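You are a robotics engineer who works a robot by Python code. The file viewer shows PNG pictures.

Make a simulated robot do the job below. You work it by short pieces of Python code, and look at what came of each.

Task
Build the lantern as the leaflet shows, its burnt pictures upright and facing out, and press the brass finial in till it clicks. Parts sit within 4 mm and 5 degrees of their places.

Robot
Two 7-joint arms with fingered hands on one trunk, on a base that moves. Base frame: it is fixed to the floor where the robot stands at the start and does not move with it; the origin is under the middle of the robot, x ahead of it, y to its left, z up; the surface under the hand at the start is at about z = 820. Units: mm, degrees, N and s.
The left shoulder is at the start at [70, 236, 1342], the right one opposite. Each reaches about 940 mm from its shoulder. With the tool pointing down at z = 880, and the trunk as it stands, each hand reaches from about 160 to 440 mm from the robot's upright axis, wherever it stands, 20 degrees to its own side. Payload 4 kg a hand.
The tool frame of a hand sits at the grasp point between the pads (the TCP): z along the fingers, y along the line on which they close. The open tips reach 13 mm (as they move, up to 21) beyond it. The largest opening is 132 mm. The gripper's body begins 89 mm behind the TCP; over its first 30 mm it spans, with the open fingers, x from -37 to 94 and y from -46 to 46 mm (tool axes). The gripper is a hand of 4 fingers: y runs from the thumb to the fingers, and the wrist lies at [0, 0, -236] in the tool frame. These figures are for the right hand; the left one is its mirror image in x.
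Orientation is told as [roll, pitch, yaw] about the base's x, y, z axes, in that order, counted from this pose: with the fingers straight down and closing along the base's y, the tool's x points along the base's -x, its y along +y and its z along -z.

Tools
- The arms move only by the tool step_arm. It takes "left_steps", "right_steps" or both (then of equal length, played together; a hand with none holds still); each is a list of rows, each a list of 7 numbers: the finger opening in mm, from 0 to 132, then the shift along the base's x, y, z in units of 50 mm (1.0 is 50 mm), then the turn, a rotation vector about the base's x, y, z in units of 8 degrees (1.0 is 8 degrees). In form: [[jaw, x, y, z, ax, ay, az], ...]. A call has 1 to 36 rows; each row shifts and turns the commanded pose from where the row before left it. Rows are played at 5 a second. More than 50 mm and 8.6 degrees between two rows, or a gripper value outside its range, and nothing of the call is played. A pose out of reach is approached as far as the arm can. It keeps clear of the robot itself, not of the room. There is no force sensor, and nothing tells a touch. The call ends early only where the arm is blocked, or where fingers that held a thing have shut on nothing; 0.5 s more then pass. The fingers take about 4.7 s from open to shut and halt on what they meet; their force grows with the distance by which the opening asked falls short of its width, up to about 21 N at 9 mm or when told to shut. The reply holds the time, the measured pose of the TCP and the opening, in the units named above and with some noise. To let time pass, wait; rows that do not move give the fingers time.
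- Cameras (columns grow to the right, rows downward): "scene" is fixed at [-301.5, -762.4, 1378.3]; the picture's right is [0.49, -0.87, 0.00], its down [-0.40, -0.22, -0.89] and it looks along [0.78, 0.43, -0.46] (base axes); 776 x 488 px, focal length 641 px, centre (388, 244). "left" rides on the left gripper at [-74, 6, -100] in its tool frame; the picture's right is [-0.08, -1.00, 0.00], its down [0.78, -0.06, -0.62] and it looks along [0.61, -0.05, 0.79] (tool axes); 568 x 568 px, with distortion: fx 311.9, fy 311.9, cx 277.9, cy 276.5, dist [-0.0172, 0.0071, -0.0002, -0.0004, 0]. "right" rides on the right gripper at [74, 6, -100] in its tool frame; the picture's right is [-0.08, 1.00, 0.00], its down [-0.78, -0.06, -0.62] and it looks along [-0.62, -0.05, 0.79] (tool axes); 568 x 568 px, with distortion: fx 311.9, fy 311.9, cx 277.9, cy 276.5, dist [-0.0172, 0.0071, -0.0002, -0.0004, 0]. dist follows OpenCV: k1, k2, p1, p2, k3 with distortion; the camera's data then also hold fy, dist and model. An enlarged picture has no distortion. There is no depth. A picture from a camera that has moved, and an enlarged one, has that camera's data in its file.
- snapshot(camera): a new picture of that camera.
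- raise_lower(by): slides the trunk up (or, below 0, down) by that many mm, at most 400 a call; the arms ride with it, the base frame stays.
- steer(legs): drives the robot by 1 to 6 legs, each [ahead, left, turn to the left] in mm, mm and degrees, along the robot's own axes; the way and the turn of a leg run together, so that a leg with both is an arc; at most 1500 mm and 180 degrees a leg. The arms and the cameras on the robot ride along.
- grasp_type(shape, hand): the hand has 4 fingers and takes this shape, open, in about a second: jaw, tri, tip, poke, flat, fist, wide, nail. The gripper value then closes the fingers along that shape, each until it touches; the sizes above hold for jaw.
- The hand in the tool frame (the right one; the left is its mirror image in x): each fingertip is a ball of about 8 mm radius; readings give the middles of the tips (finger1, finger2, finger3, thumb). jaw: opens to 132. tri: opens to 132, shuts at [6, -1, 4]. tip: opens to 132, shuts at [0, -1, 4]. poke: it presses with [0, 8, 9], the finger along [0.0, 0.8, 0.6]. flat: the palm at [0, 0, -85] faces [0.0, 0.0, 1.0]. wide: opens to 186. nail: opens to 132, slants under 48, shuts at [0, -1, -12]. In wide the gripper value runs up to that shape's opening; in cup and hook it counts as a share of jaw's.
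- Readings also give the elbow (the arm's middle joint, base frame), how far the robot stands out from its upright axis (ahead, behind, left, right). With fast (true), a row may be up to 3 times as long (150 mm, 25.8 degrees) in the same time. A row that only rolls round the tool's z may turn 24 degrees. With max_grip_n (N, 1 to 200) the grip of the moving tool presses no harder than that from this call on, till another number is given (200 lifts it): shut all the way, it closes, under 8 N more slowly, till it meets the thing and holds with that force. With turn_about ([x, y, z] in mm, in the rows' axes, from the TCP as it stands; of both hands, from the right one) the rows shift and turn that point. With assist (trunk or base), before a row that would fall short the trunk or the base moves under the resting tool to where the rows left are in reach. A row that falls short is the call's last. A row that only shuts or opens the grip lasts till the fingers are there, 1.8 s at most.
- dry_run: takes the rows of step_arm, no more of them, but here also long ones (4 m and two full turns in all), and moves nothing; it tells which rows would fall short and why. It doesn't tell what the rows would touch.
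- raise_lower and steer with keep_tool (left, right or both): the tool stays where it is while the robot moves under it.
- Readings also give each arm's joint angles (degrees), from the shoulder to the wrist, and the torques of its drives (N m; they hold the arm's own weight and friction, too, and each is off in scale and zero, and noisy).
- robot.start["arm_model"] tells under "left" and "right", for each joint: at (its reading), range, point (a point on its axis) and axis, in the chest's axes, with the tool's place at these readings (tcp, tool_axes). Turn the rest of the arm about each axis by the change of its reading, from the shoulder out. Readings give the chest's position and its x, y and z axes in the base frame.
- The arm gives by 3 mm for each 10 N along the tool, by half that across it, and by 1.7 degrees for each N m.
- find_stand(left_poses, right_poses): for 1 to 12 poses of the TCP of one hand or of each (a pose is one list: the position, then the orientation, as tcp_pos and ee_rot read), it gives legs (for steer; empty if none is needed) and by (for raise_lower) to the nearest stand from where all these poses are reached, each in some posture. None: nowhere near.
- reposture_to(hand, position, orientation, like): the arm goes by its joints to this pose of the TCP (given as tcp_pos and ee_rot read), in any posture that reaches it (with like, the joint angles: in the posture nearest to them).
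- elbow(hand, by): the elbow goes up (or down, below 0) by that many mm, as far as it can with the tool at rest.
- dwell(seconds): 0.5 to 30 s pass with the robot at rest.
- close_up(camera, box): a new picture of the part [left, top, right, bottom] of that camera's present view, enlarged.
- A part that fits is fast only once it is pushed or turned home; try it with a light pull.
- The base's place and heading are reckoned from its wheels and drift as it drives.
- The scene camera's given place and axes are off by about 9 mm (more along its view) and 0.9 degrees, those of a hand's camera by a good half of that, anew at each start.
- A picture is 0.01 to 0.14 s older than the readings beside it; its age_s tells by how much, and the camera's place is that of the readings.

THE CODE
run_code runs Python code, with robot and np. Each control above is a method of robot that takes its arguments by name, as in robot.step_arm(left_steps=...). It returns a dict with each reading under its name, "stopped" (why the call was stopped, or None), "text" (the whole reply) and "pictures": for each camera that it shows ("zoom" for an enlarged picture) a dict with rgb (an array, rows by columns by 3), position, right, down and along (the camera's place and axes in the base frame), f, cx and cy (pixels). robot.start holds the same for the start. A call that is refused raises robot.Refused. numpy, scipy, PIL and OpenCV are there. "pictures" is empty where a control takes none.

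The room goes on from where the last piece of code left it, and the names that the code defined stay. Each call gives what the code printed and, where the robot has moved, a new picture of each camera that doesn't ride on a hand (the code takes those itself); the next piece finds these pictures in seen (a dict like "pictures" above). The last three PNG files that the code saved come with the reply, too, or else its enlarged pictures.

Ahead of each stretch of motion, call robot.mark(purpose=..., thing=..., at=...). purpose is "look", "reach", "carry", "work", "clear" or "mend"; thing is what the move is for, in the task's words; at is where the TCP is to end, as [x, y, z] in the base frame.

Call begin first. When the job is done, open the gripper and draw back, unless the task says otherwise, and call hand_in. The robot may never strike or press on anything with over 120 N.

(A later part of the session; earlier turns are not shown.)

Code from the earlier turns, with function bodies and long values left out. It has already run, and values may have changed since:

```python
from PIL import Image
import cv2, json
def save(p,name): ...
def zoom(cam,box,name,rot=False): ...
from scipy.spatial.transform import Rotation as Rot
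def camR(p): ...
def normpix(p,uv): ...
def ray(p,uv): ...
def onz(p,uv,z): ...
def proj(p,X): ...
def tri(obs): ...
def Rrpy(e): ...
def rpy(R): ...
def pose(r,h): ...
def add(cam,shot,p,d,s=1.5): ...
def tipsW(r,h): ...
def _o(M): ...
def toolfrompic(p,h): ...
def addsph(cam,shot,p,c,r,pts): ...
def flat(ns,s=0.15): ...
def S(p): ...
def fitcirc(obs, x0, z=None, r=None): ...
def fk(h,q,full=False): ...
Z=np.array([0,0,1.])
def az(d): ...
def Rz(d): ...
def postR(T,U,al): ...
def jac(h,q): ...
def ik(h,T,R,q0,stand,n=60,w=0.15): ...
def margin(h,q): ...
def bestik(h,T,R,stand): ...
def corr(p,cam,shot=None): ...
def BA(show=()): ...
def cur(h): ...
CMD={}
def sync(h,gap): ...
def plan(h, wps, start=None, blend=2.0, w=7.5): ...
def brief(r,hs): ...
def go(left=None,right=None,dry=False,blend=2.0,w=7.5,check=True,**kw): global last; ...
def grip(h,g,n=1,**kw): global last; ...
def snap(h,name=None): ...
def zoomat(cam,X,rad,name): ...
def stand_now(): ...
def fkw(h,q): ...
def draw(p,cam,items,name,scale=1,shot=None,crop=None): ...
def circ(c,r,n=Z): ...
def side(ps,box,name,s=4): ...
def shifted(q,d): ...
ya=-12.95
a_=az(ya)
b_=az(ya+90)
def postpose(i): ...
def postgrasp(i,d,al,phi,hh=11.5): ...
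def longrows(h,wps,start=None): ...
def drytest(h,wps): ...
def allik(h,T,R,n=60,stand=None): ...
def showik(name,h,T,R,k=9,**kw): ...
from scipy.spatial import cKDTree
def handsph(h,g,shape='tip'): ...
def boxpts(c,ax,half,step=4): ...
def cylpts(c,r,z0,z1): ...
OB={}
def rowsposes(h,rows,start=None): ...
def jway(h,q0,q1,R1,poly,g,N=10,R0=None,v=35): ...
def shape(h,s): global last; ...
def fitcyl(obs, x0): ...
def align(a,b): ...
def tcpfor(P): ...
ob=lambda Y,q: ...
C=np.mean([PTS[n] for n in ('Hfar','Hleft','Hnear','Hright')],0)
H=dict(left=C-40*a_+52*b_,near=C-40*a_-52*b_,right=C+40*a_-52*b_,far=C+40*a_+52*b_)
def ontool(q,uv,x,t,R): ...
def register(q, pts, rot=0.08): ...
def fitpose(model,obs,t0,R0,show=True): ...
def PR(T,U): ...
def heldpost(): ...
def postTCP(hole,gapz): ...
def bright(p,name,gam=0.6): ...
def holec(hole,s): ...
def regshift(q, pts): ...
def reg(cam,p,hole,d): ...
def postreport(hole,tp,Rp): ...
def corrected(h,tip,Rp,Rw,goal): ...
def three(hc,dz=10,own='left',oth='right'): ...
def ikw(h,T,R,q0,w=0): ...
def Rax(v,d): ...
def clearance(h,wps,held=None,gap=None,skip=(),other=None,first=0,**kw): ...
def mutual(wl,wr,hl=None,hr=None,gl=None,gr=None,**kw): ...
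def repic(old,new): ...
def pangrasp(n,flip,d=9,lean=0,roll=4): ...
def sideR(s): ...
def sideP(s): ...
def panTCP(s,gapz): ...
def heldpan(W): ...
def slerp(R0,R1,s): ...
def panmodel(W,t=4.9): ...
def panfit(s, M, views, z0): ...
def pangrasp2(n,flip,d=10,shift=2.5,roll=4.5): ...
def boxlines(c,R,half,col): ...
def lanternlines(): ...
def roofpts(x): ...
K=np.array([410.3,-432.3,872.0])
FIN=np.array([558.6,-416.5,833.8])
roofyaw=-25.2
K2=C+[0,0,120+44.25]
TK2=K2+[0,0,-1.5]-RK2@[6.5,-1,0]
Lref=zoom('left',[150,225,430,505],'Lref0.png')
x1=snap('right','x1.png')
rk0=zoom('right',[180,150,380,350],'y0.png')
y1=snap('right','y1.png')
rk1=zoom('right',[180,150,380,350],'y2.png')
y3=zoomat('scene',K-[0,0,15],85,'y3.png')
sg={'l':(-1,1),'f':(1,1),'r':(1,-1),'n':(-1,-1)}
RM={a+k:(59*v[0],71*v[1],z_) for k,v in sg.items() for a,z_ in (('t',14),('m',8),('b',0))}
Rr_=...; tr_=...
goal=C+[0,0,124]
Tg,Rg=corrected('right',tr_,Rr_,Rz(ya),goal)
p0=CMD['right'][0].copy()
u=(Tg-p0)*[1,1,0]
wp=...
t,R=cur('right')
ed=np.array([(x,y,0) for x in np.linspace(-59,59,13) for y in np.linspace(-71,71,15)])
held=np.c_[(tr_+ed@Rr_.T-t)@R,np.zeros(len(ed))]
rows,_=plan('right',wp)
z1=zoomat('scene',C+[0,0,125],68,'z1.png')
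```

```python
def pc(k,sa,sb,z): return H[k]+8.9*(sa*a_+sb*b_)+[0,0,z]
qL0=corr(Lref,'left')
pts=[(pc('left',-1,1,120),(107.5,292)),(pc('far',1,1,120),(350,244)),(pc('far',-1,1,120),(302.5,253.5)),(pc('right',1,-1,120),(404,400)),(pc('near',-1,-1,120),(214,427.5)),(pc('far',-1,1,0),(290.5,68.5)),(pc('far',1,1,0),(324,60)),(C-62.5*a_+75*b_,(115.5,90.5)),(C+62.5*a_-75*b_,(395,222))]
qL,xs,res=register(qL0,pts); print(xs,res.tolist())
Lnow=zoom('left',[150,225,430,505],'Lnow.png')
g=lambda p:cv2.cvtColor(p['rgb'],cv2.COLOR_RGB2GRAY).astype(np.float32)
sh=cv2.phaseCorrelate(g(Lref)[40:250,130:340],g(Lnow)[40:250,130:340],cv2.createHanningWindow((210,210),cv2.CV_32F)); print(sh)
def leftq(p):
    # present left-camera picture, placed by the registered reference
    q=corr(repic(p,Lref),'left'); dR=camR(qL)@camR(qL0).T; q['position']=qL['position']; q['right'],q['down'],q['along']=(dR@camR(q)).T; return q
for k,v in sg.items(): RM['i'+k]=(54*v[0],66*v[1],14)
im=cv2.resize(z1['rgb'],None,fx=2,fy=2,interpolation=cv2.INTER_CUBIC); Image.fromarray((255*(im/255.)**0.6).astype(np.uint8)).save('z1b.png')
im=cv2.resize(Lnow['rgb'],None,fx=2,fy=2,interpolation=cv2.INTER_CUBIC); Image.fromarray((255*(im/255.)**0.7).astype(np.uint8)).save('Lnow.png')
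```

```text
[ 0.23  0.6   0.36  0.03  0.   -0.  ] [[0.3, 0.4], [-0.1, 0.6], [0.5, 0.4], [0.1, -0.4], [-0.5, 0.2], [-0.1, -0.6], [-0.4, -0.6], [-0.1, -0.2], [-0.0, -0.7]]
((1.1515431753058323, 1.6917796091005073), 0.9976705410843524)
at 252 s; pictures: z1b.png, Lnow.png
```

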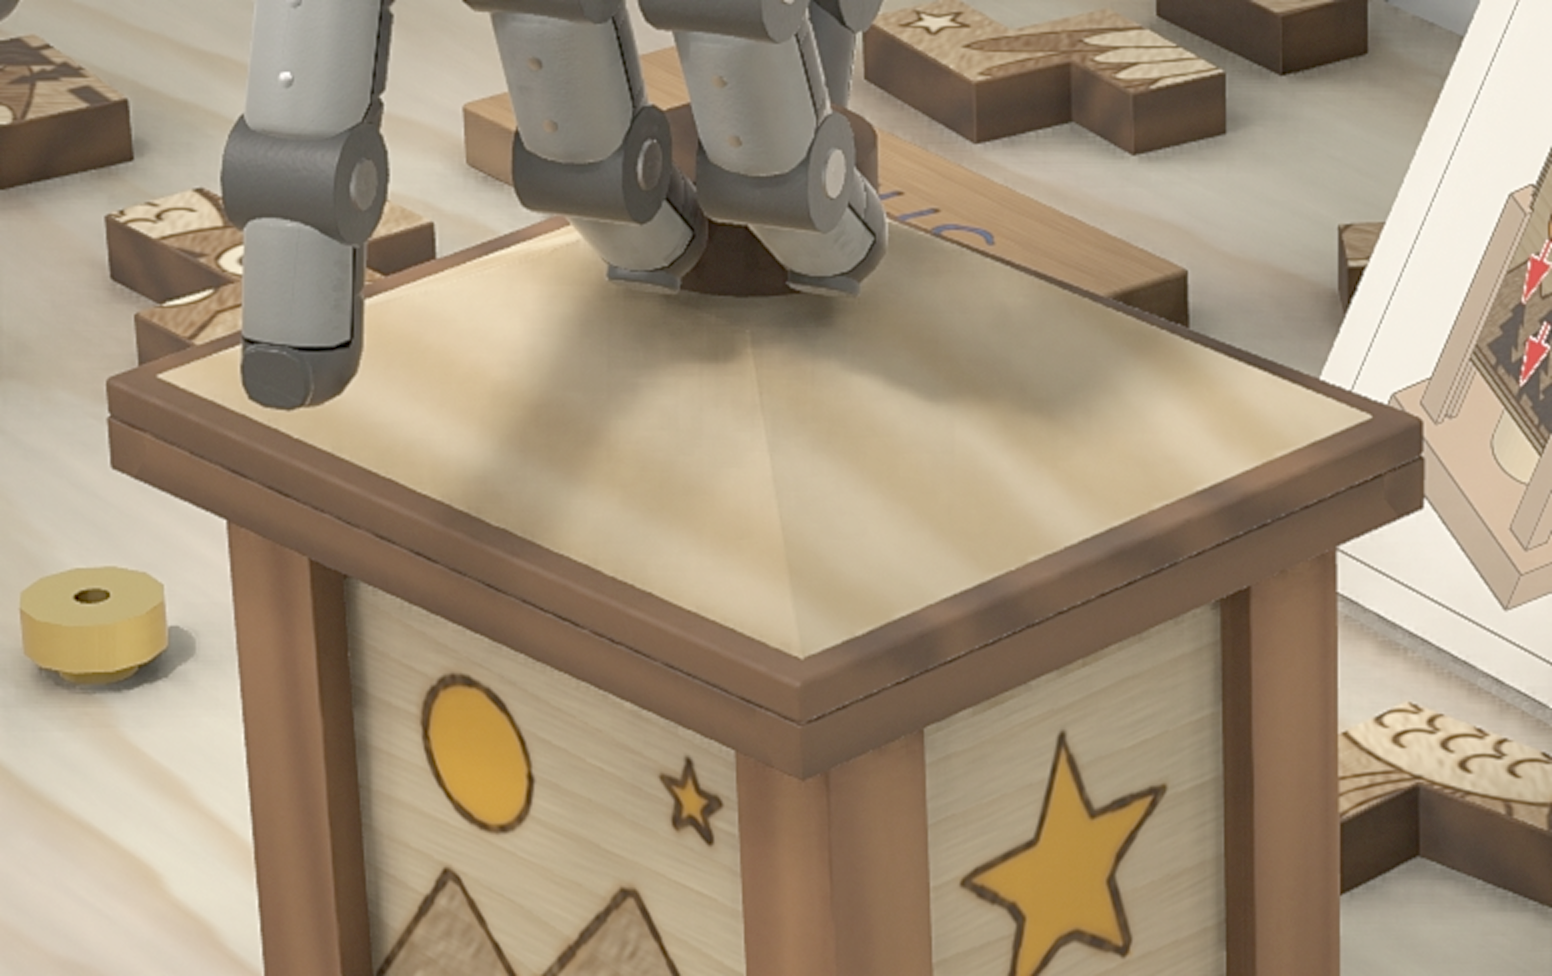

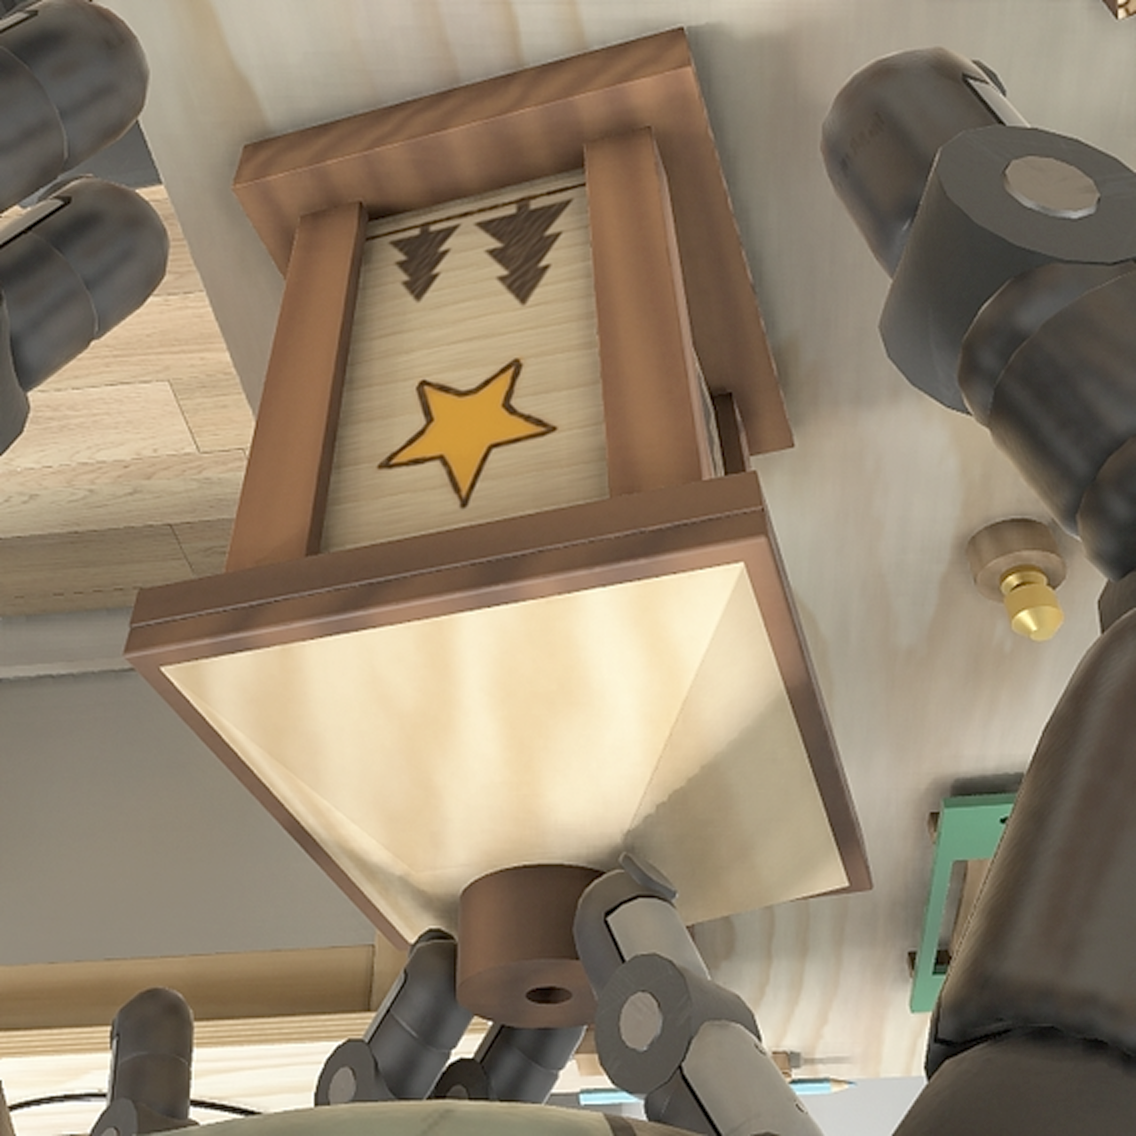

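```python
hf=lambda d:{k:((v[0]-.5)/2,(v[1]-.5)/2) for k,v in d.items()}
ptsn=[(pc('far',-1,1,0),(584,142)),(pc('far',1,1,0),(651,126)),(pc('left',1,1,0),(362,201)),(C-62.5*a_+75*b_,(233,186)),(C+62.5*a_-75*b_,(793,447)),(C+62.5*a_+75*b_-20*Z,(684,26)),(C-62.5*a_+75*b_-20*Z,(245,145))]
qLn,xs,res=register(corr(Lnow,'left'),[(X,((u[0]-.5)/2,(u[1]-.5)/2)) for X,u in ptsn]); print(xs,res.tolist(),qLn['position']-qL['position'])
# alternative: reference registration shifted by the measured image shift
dpt=(C+52*b_+[0,0,50]-qL['position'])@qL['along']; qLb=dict(qL); qLb['position']=qL['position']-(sh[0][0]*qL['right']+sh[0][1]*qL['down'])*dpt/qL['f']; print(qLb['position']-qL['position'])
oL=hf(dict(bl=(137,590),ml=(130,626),tl=(124,655),il=(159,666),bf=(756,471),mf=(763,508),tf=(767,536),**{'if':(745,561)},ir=(848,886),tr=(873,889),hole=(548,995)))
oS=hf(dict(bl=(111,467),ml=(109,416),tl=(107,380),il=(157,376),bn=(804,781),mn=(803,724),**{'in':(804,658)},ir=(1374,416),tr=(1423,419),mr=(1423,456),br=(1423,506)))
for q in (qLn,qLb):
    tr_,Rr_=fitpose(RM,[(q,oL),(corr(z1,'scene'),oS)],goal,Rz(ya))
    print(Rz(ya).T@(tr_-C-[0,0,120]),np.degrees(Rot.from_matrix(Rz(ya).T@Rr_).as_rotvec()))
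```

```text
[-1.33  0.76 -0.14  0.01  0.02 -0.01] [[-0.0, 0.1], [-0.3, -0.4], [-0.0, -0.9], [0.0, 0.9], [0.4, 0.6], [-1.1, 0.1], [0.3, -0.3]] [-0.27  0.86 -1.6 ]
[-0.15  0.82 -0.5 ]
res [[1.0, -0.3], [-0.4, 0.6], [-1.3, 0.9], [0.1, 0.2], [0.0, -1.1], [0.2, -0.6], [1.0, 0.4], [-0.2, -0.6], [1.5, -0.2], [1.2, 1.3], [1.0, 0.4], [-0.2, 1.1], [-1.3, 0.4], [-2.0, -1.4], [-1.4, 0.4], [-0.4, 0.1], [-0.9, 0.6], [-1.1, 0.6], [0.7, 0.2], [1.8, -1.5], [1.6, -0.2], [1.3, 1.2]]
[0.24 2.44 4.2 ] [ 0.87 -0.03 -0.44]
res [[1.0, -1.2], [-0.4, -0.4], [-1.3, -0.2], [0.1, -0.8], [-0.9, -0.6], [-0.9, -0.2], [-0.1, 0.7], [-1.3, -0.4], [-0.5, -0.8], [-0.8, 0.7], [-0.5, -0.8], [0.6, 0.0], [-0.5, -0.7], [-1.2, -2.5], [-0.6, -0.7], [0.1, -0.1], [-0.4, 0.4], [-0.6, 0.4], [1.9, -0.1], [3.0, -1.8], [2.8, -0.4], [2.6, 1.0]]
[-0.04  1.72  4.7 ] [ 0.93 -0.04 -0.54]
at 252 s; pictures: none, as the robot has not moved
```

```python
t1,R1_=fitpose(RM,[(qLn,oL),(corr(z1,'scene'),oS)],goal,Rz(ya),show=False)
tr_=0.75*t1+0.25*tr_
Tg,Rg=corrected('right',tr_,R1_,Rz(ya),C+[0,0,122.5]); print(Tg-CMD['right'][0])
go(right=[(Tg,Rg,0,2),(Tg-[0,0,10.8],Rg,0,3.5)],blend=1)
z1=zoomat('scene',C+[0,0,125],68,'z1.png'); Lnow=zoom('left',[150,225,430,505],'Lnow.png'); z3=snap('right','z3.png')
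def up2(p,name,gm=0.65):
    im=cv2.resize(p['rgb'],None,fx=2,fy=2,interpolation=cv2.INTER_CUBIC); Image.fromarray((255*(im/255.)**gm).astype(np.uint8)).save(name)
rl=boxlines(C+[0,0,119],Rz(ya),[59,71,7],(0,255,0))
draw(z1,'scene',rl,'z1.png',scale=2); up2(Lnow,'Lnow.png')
```

```text
[-0.51 -1.41 -1.9 ]
right 6 rows; off by [ 0.81  1.53 -0.36] [ 0.17  0.15 -0.08]
right joints allow a turn about the tool's z of : [190.0, -170.0]
right t 253.2 [472.8, -209.3, 1003.7] [0.4, 0.8, 100.8] gap 23.9 tips [[23.2, 12.9, 5.3], [-0.4, 21.1, 4.6], [-23.4, 78.1, 4.2], [-0.4, -24.2, 3.5]] q [104.9, -7.4, -110.0, 94.8, -67.8, 12.9, -16.7] tau [20.81, 2.51, 7.1, -1.26, 0.08, 0.26, 0.14] elbow [371.8, -456.5, 1416.9] chest [42.9, -177.4, 1340.4]
at 253 s; pictures: scene, z3.png, z1.png, Lnow.png
```

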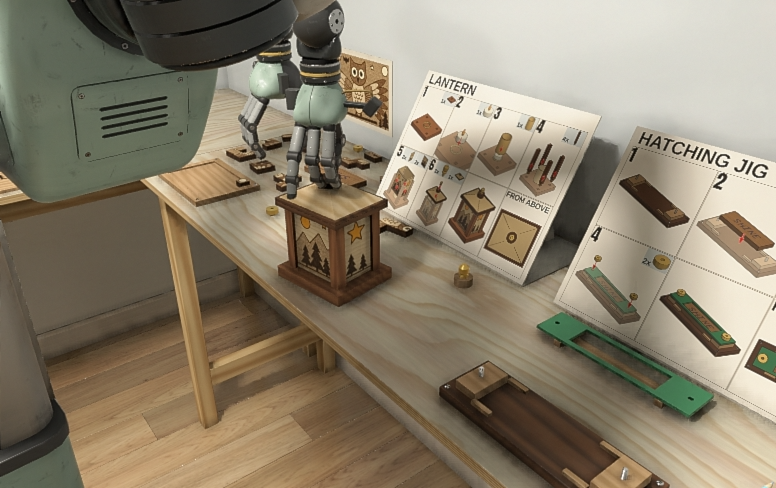

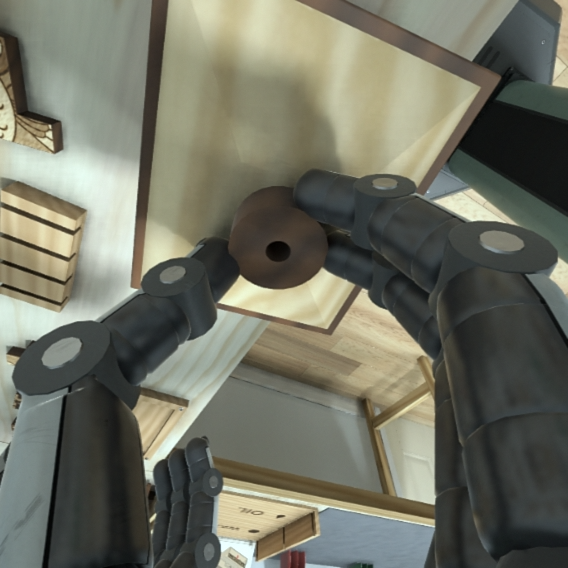

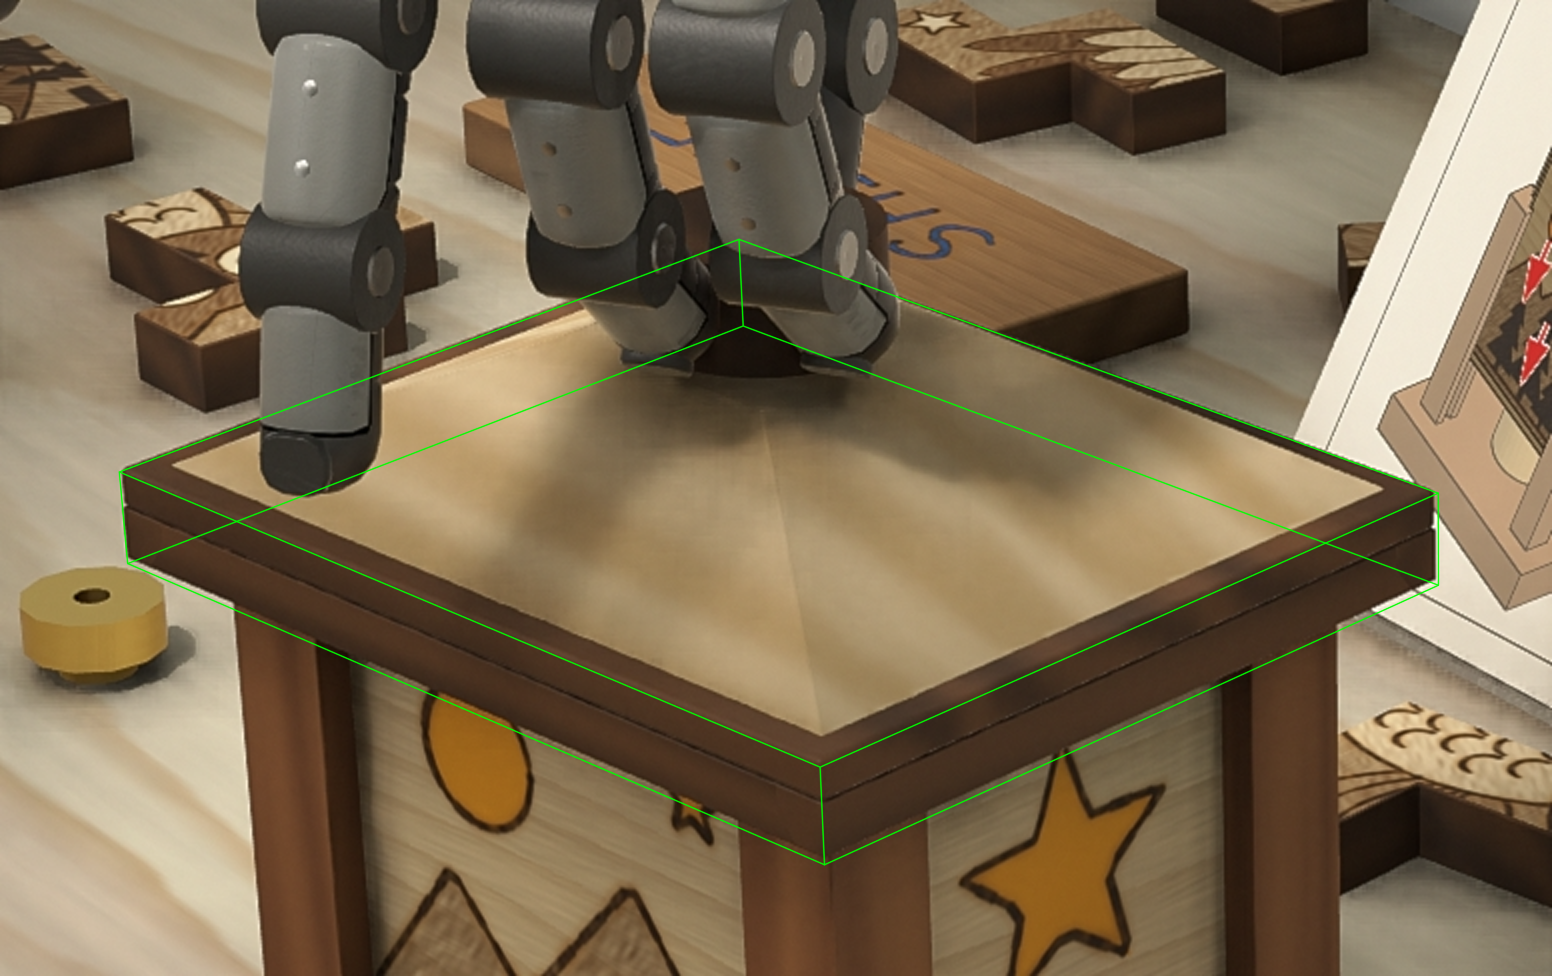

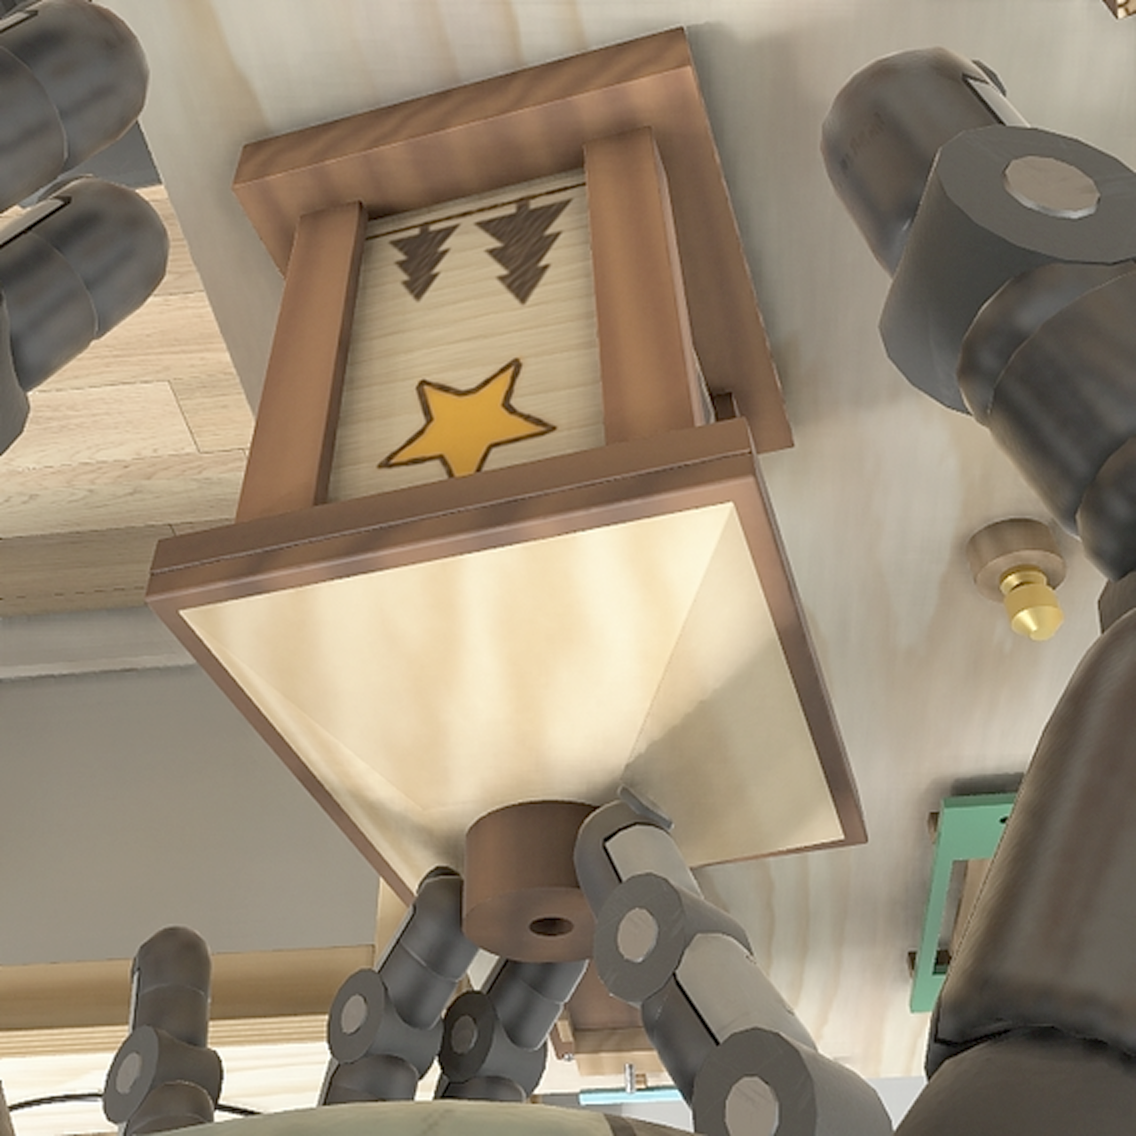

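```python
pp=[]
for x in np.linspace(-59,59,31):
    for y in np.linspace(-71,71,37):
        zz=6+22*np.clip(min((54-abs(x))/34,(66-abs(y))/46),0,1); pp+=[(x,y,zz),(x,y,-8)]
for an in np.linspace(0,2*np.pi,24):
    for zz in (30,35,40,44):
        for r_ in (8,17): pp.append((r_*np.cos(an),r_*np.sin(an),zz))
OB['roof']=C+[0,0,120]+np.array(pp)@Rz(ya).T
RF=Rrpy([0,0,100]); TF=FIN+[0,0,17.8]-RF@[7.3,-1.3,0]
p0=CMD['right'][0].copy(); u=(TF-p0)*[1,1,0]
wpf=[(p0+[0,0,30],None,44,15),(p0+0.5*u+[0,0,16],RF,44,35),(TF+[0,0,75],RF,36,35),(TF+[0,0,28],RF,36,22)]
go(right=wpf+[(TF,RF,30,10)],dry=True); clearance('right',wpf+[(TF,RF,30,10)],first=2)
```

```text
17 rows; every row is in reach
right fingertips at the last pose, as now bent (base frame): [[547.0, -434.0, 845.0], [535.0, -413.0, 845.0], [475.0, -400.0, 846.0], [579.0, -405.0, 847.0]]
right 17 rows; clearance {'leaflet': (55.0, 17, [0, -24, 4]), 'roof': (12.9, 3, [0, 30, 5]), 'finial': (5.6, 17, [0, -24, 4]), 'postR': (50.1, 6, [0, 30, 5]), 'postN': (55.0, 6, [-23, 88, 0]), 'panBack': (56.7, 3, [0, -32, 4]), 'panRight': (54.6, 5, [0, 30, 5]), 'panFront': (57.7, 3, [0, 30, 5]), 'table': (16.6, 17, [0, 23, 5])}
at 253 s; pictures: scene
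```

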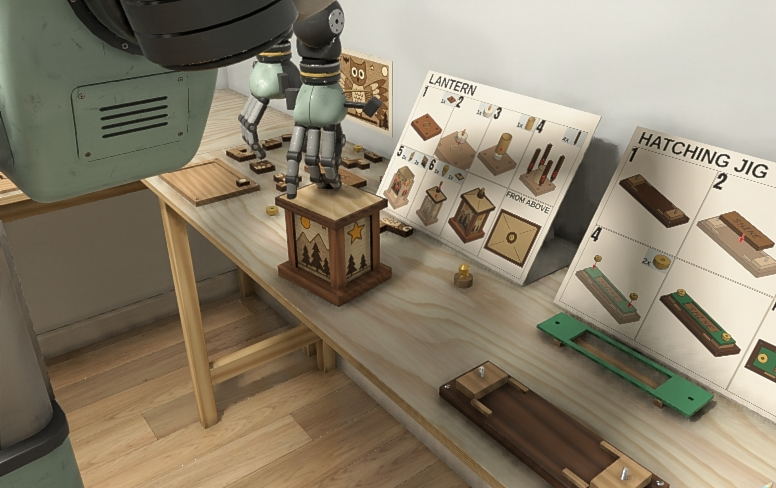

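```python
robot.mark(purpose='clear',thing='roof',at=CMD['right'][0].round(1).tolist())
grip('right',44)
Troof=[CMD['right'][0].copy(),CMD['right'][1].copy()]; hk=zoom('right',[180,150,380,350],'hk.png')
robot.mark(purpose='reach',thing='brass finial',at=TF.round(1).tolist())
go(right=wpf)
t,R=cur('right'); print(t-CMD['right'][0],rpy(R),R.T@(FIN-t))
f1=zoomat('right',FIN+[0,0,15],45,'f1.png'); hS=zoomat('scene',K2+[0,0,8],30,'hS.png'); hL=zoomat('left',K2+[0,0,8],32,'hL.png')
```

```text
right joints allow a turn about the tool's z of : [190.0, -170.0]
right t 254.8 [470.6, -208.9, 1001.6] [0.5, 0.8, 100.7] gap 44.9 tips [[22.9, 30.5, 4.9], [-0.1, 30.4, 4.8], [-22.5, 101.1, -11.4], [0.7, -32.0, 3.4]] q [104.8, -7.4, -110.1, 94.8, -67.8, 12.8, -16.6] tau [20.58, 2.74, 7.04, -1.68, 0.04, 0.27, 0.1] elbow [372.4, -453.6, 1418.4] chest [42.8, -177.4, 1340.4]
right 14 rows; off by [-0.85  0.74 -1.7 ] [ 0.   0.  -0.2]
right joints allow a turn about the tool's z of : [230.0, -140.0]
right t 258.7 [555.2, -408.8, 877.9] [0.0, 0.0, 99.8] gap 35.2 tips [[22.5, 26.0, 5.9], [0.4, 25.7, 4.8], [-22.7, 102.0, -11.6], [-0.3, -28.1, 3.9]] q [93.5, 8.1, -126.2, 77.9, -55.4, 10.3, -45.8] tau [25.42, 0.4, 5.99, -1.17, 0.1, 0.16, 0.13] elbow [353.4, -554.4, 1345.1] chest [43.1, -176.6, 1340.8]
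[-1.27  1.26 -1.78] [ 0.01  0.02 99.81] [ 8.74 -2.36 44.02]
at 259 s; pictures: scene, f1.png, hS.png, hL.png
```

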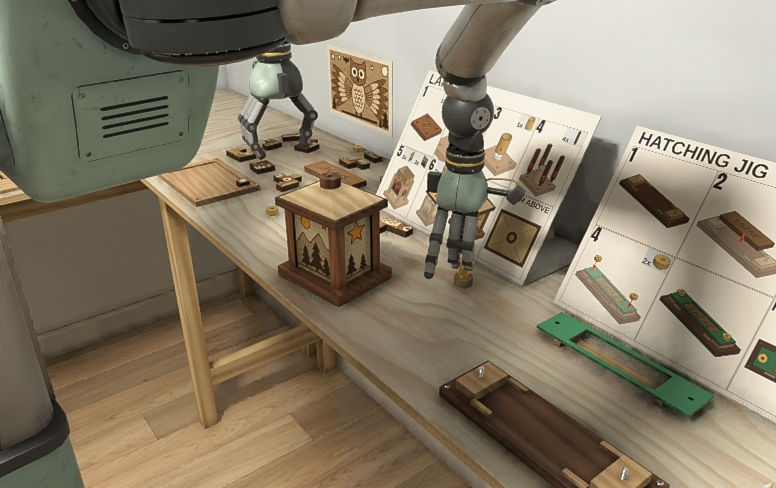

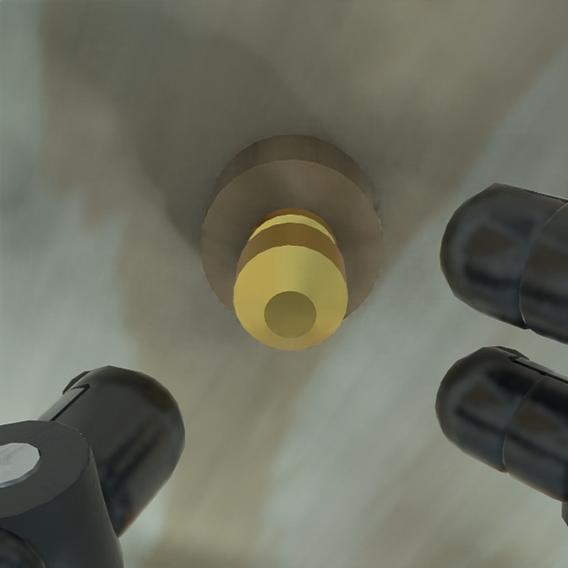

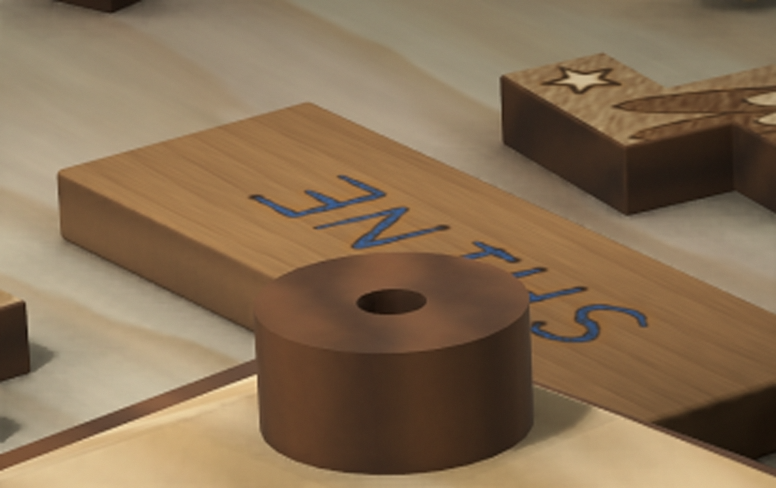

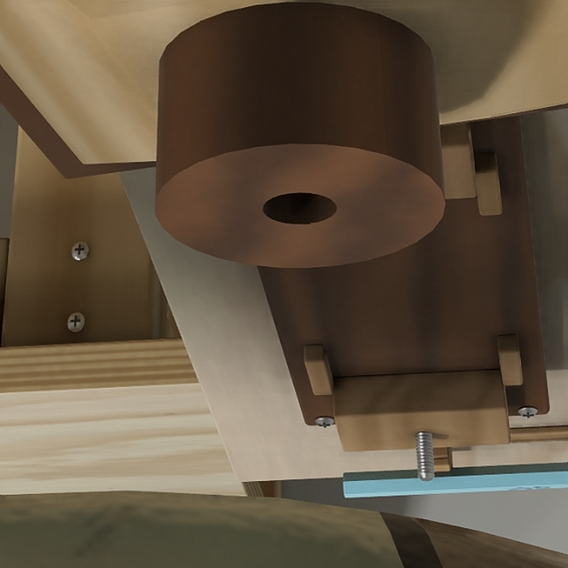

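```python
def toolq(p,h):
    q=corr(p,h); tt,RR=toolfrompic(p,h); q=dict(q); q['position']=RR.T@(q['position']-tt)
    for k in ('right','down','along'): q[k]=RR.T@q[k]
    return q
qf=toolq(f1,'right')
for zb in (43,44,45):
    print(zb,onz(qf,(290,315),zb-23.7),fitcirc([(qf,[(233.5,297),(347.5,299),(291,245.5),(290,350)])],[8,-2,26,9],z=zb-18.2),fitcirc([(qf,[(201,245),(383,247),(292,159.5),(225,307),(358,308)])],[8,-2,44,16],z=zb))
print(fitcirc([(qf,[(201,245),(383,247),(292,159.5),(225,307),(358,308)])],[8,-2,44,16],r=16))
qh=corr(hS,'scene'); print('hole',onz(qh,(391.5,302),1003.8),fitcirc([(qh,[(356.5,302),(426.5,302),(391.5,288.5),(391.5,315)])],[473,-215,1004,4],z=1003.8),C)
z1=zoomat('scene',C+[0,0,125],68,'z1.png'); draw(z1,'scene',rl+[(circ(C+[0,0,164],17),(0,255,0))],'z1.png',scale=2)
f2=zoomat('scene',FIN+[0,0,28],45,'f2.png')
Lnow=zoom('left',[150,225,430,505],'Lnow.png'); up2(Lnow,'Lnow.png')
```

```text
43 [ 8.98 -1.56 19.3 ] (array([ 8.68, -1.59, 24.8 ,  8.88]), 0.01) (array([ 8.43, -1.64, 43.  , 15.87]), 0.13)
44 [ 8.46 -1.63 20.3 ] (array([ 8.18, -1.65, 25.8 ,  8.96]), 0.01) (array([ 8.  , -1.69, 44.  , 15.99]), 0.13)
45 [ 7.94 -1.69 21.3 ] (array([ 7.68, -1.71, 26.8 ,  9.04]), 0.01) (array([ 7.57, -1.75, 45.  , 16.11]), 0.13)
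(array([ 7.98, -1.7 , 44.06, 16.  ]), 0.13)
hole [ 473.97 -214.58 1003.8 ] (array([ 474.06, -214.53, 1003.8 ,    4.39]), 0.06) [ 472.85 -215.23  839.71]
at 259 s; pictures: z1.png, f2.png, Lnow.png
```

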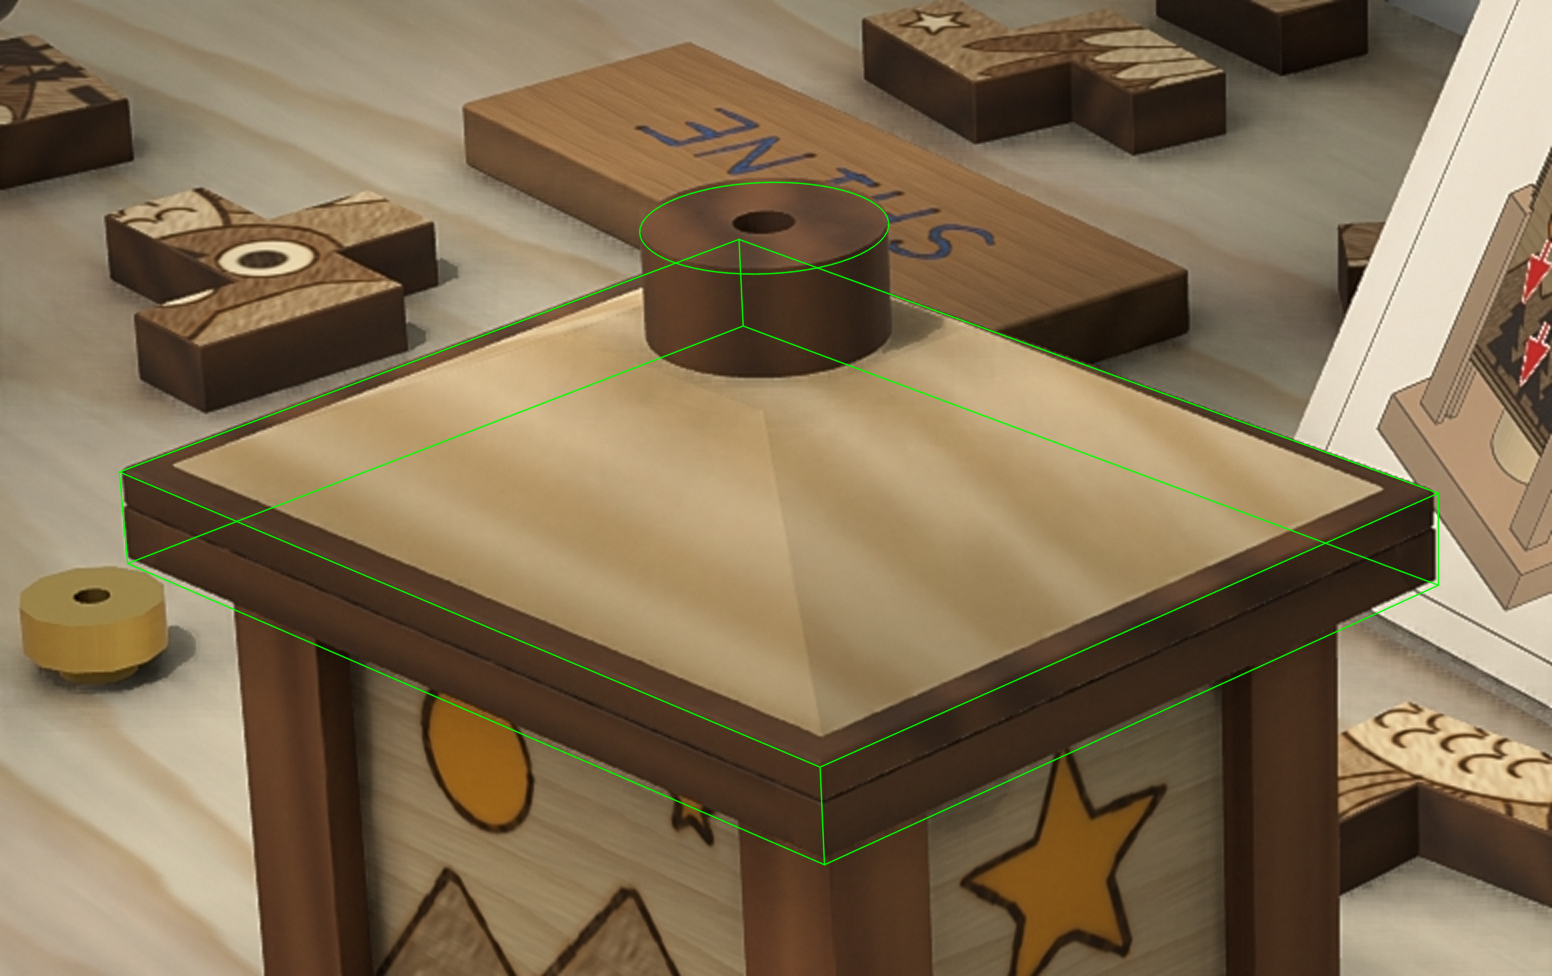

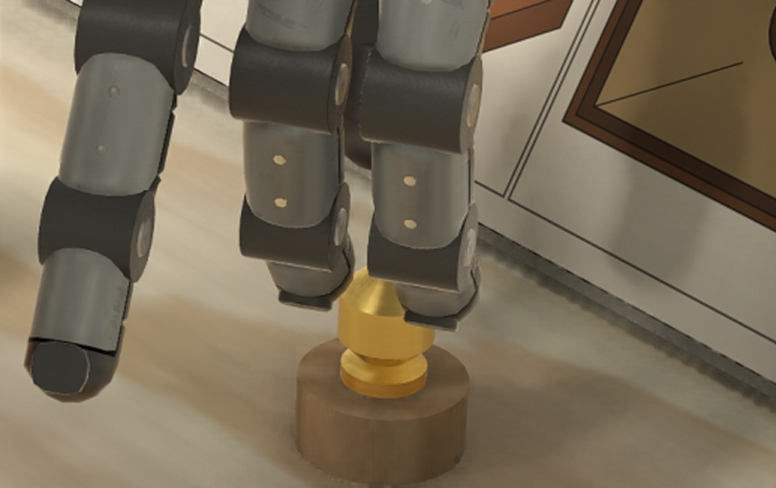

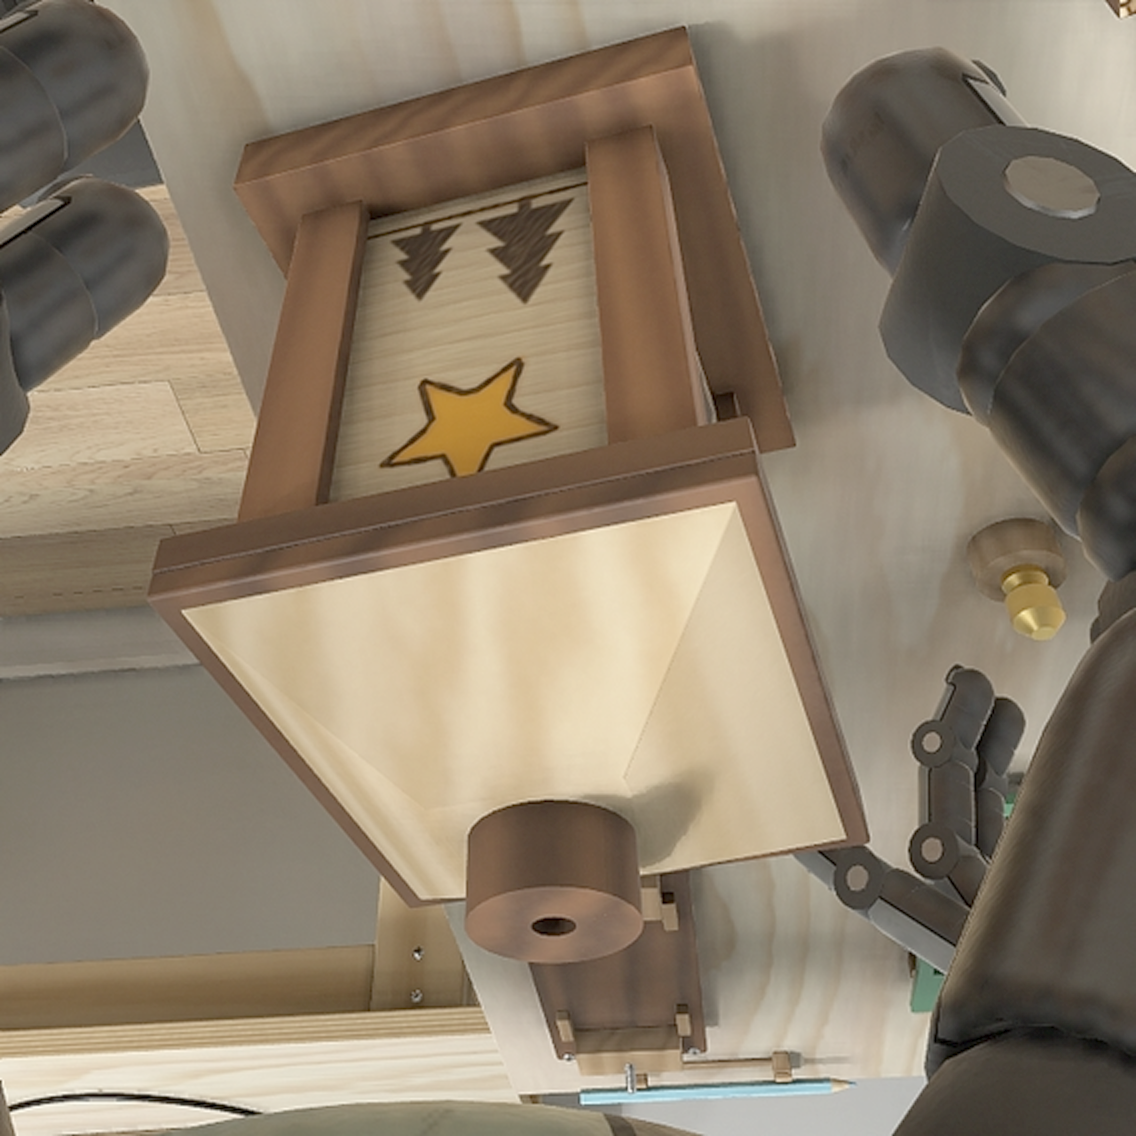

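```python
p0=CMD['right'][0].copy()
go(right=[(p0+RF@[0.9,-0.35,26.2],None,28,9)],blend=1)
f0=zoom('right',[190,150,370,330],'f0.png')
grip('right',0,max_grip_n=8)
f1=zoom('right',[190,150,370,330],'f1.png'); f2=zoomat('scene',FIN+[0,0,18],34,'f2.png'); f3=zoomat('left',FIN+[0,0,18],40,'f3.png')
Image.fromarray(np.concatenate([f0['rgb'],f1['rgb']],1)).save('f1.png')
```

```text
right 4 rows; off by [ 0.35  0.56 -1.5 ] [-0.02  0.1  -0.2 ]
right joints allow a turn about the tool's z of : [240.0, -130.0]
right t 260.0 [556.9, -409.8, 851.9] [0.1, 0.0, 99.8] gap 29.1 tips [[23.2, 22.0, 5.5], [-0.3, 22.2, 5.1], [-23.0, 99.4, -8.8], [-0.2, -24.0, 3.1]] q [90.6, 7.0, -127.3, 74.7, -53.7, 9.5, -47.0] tau [25.53, 0.54, 5.86, -1.05, 0.07, 0.16, 0.18] elbow [357.2, -545.7, 1325.9] chest [43.1, -176.6, 1340.8]
right joints allow a turn about the tool's z of : [240.0, -130.0]
right t 262.3 [557.0, -409.7, 851.9] [0.1, 0.1, 99.9] gap 7.5 tips [[23.1, 4.7, 4.8], [-0.4, 11.4, 5.3], [-23.1, 89.5, -1.8], [-0.1, -14.3, 3.8]] q [90.6, 7.0, -127.3, 74.8, -53.7, 9.5, -47.0] tau [25.42, 0.16, 5.56, -1.0, 0.0, 0.26, 0.09] elbow [359.6, -549.3, 1324.1] chest [43.1, -176.6, 1340.9]
at 262 s; pictures: scene, f2.png, f3.png, f1.png
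```

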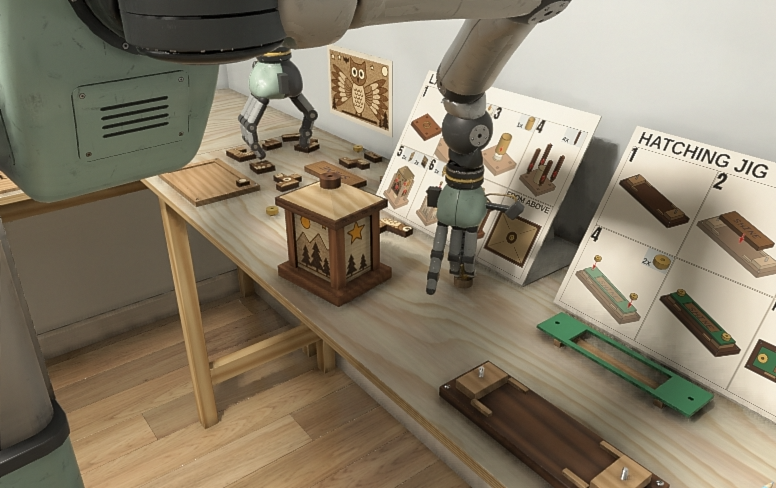

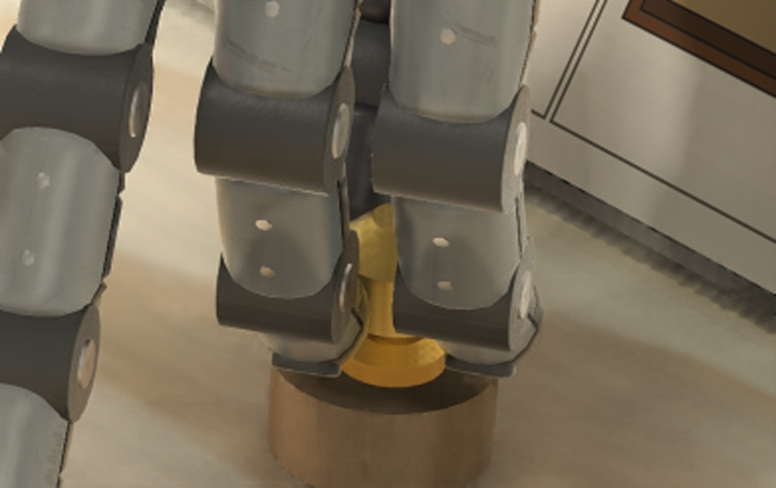

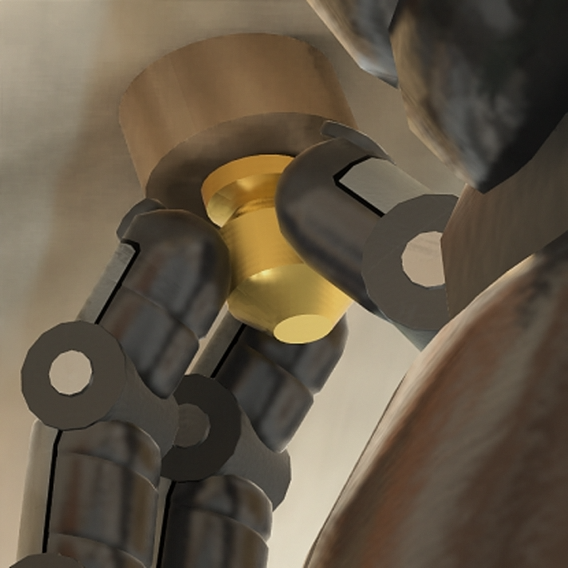

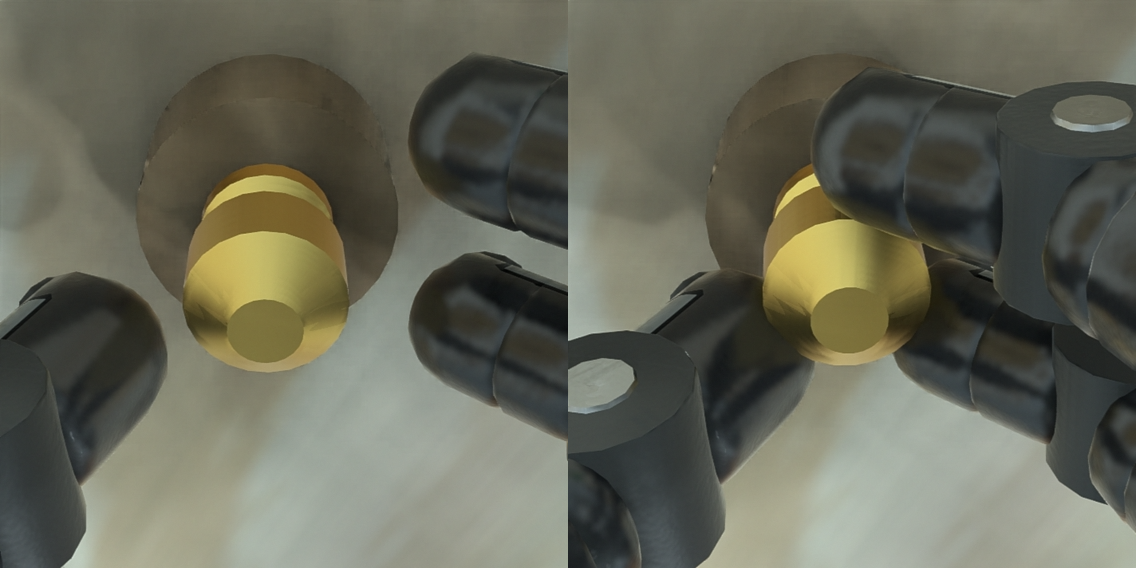

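```python
HOLE=np.array([473.1,-215.1,1004.2])
robot.mark(purpose='carry',thing='brass finial',at=(HOLE+[0,0,18]-RF@[8,-1,0]).round(1).tolist())
p0=CMD['right'][0].copy()
go(right=[(p0+[0,0,26],None,0,7)],blend=1)
f4=zoom('right',[190,150,370,330],'f4.png'); f5=zoomat('scene',FIN+[0,0,22],34,'f5.png'); f6=zoomat('left',FIN+[0,0,25],40,'f6.png')
```

```text
right 5 rows; off by [ 0.35 -0.44 -1.3 ] [-0.12  0.08 -0.1 ]
right joints allow a turn about the tool's z of : [230.0, -140.0]
right t 263.8 [556.9, -410.8, 878.1] [0.1, 0.1, 99.9] gap 7.2 tips [[23.1, 4.7, 4.8], [0.1, 11.0, 5.0], [-22.5, 80.4, 1.6], [-0.4, -15.7, 2.9]] q [93.7, 7.8, -127.1, 77.5, -54.5, 10.8, -45.7] tau [24.83, -0.35, 6.0, -1.76, 0.04, 0.3, 0.11] elbow [354.3, -552.8, 1345.0] chest [42.7, -177.1, 1343.2]
at 264 s; pictures: scene, f4.png, f5.png, f6.png
```

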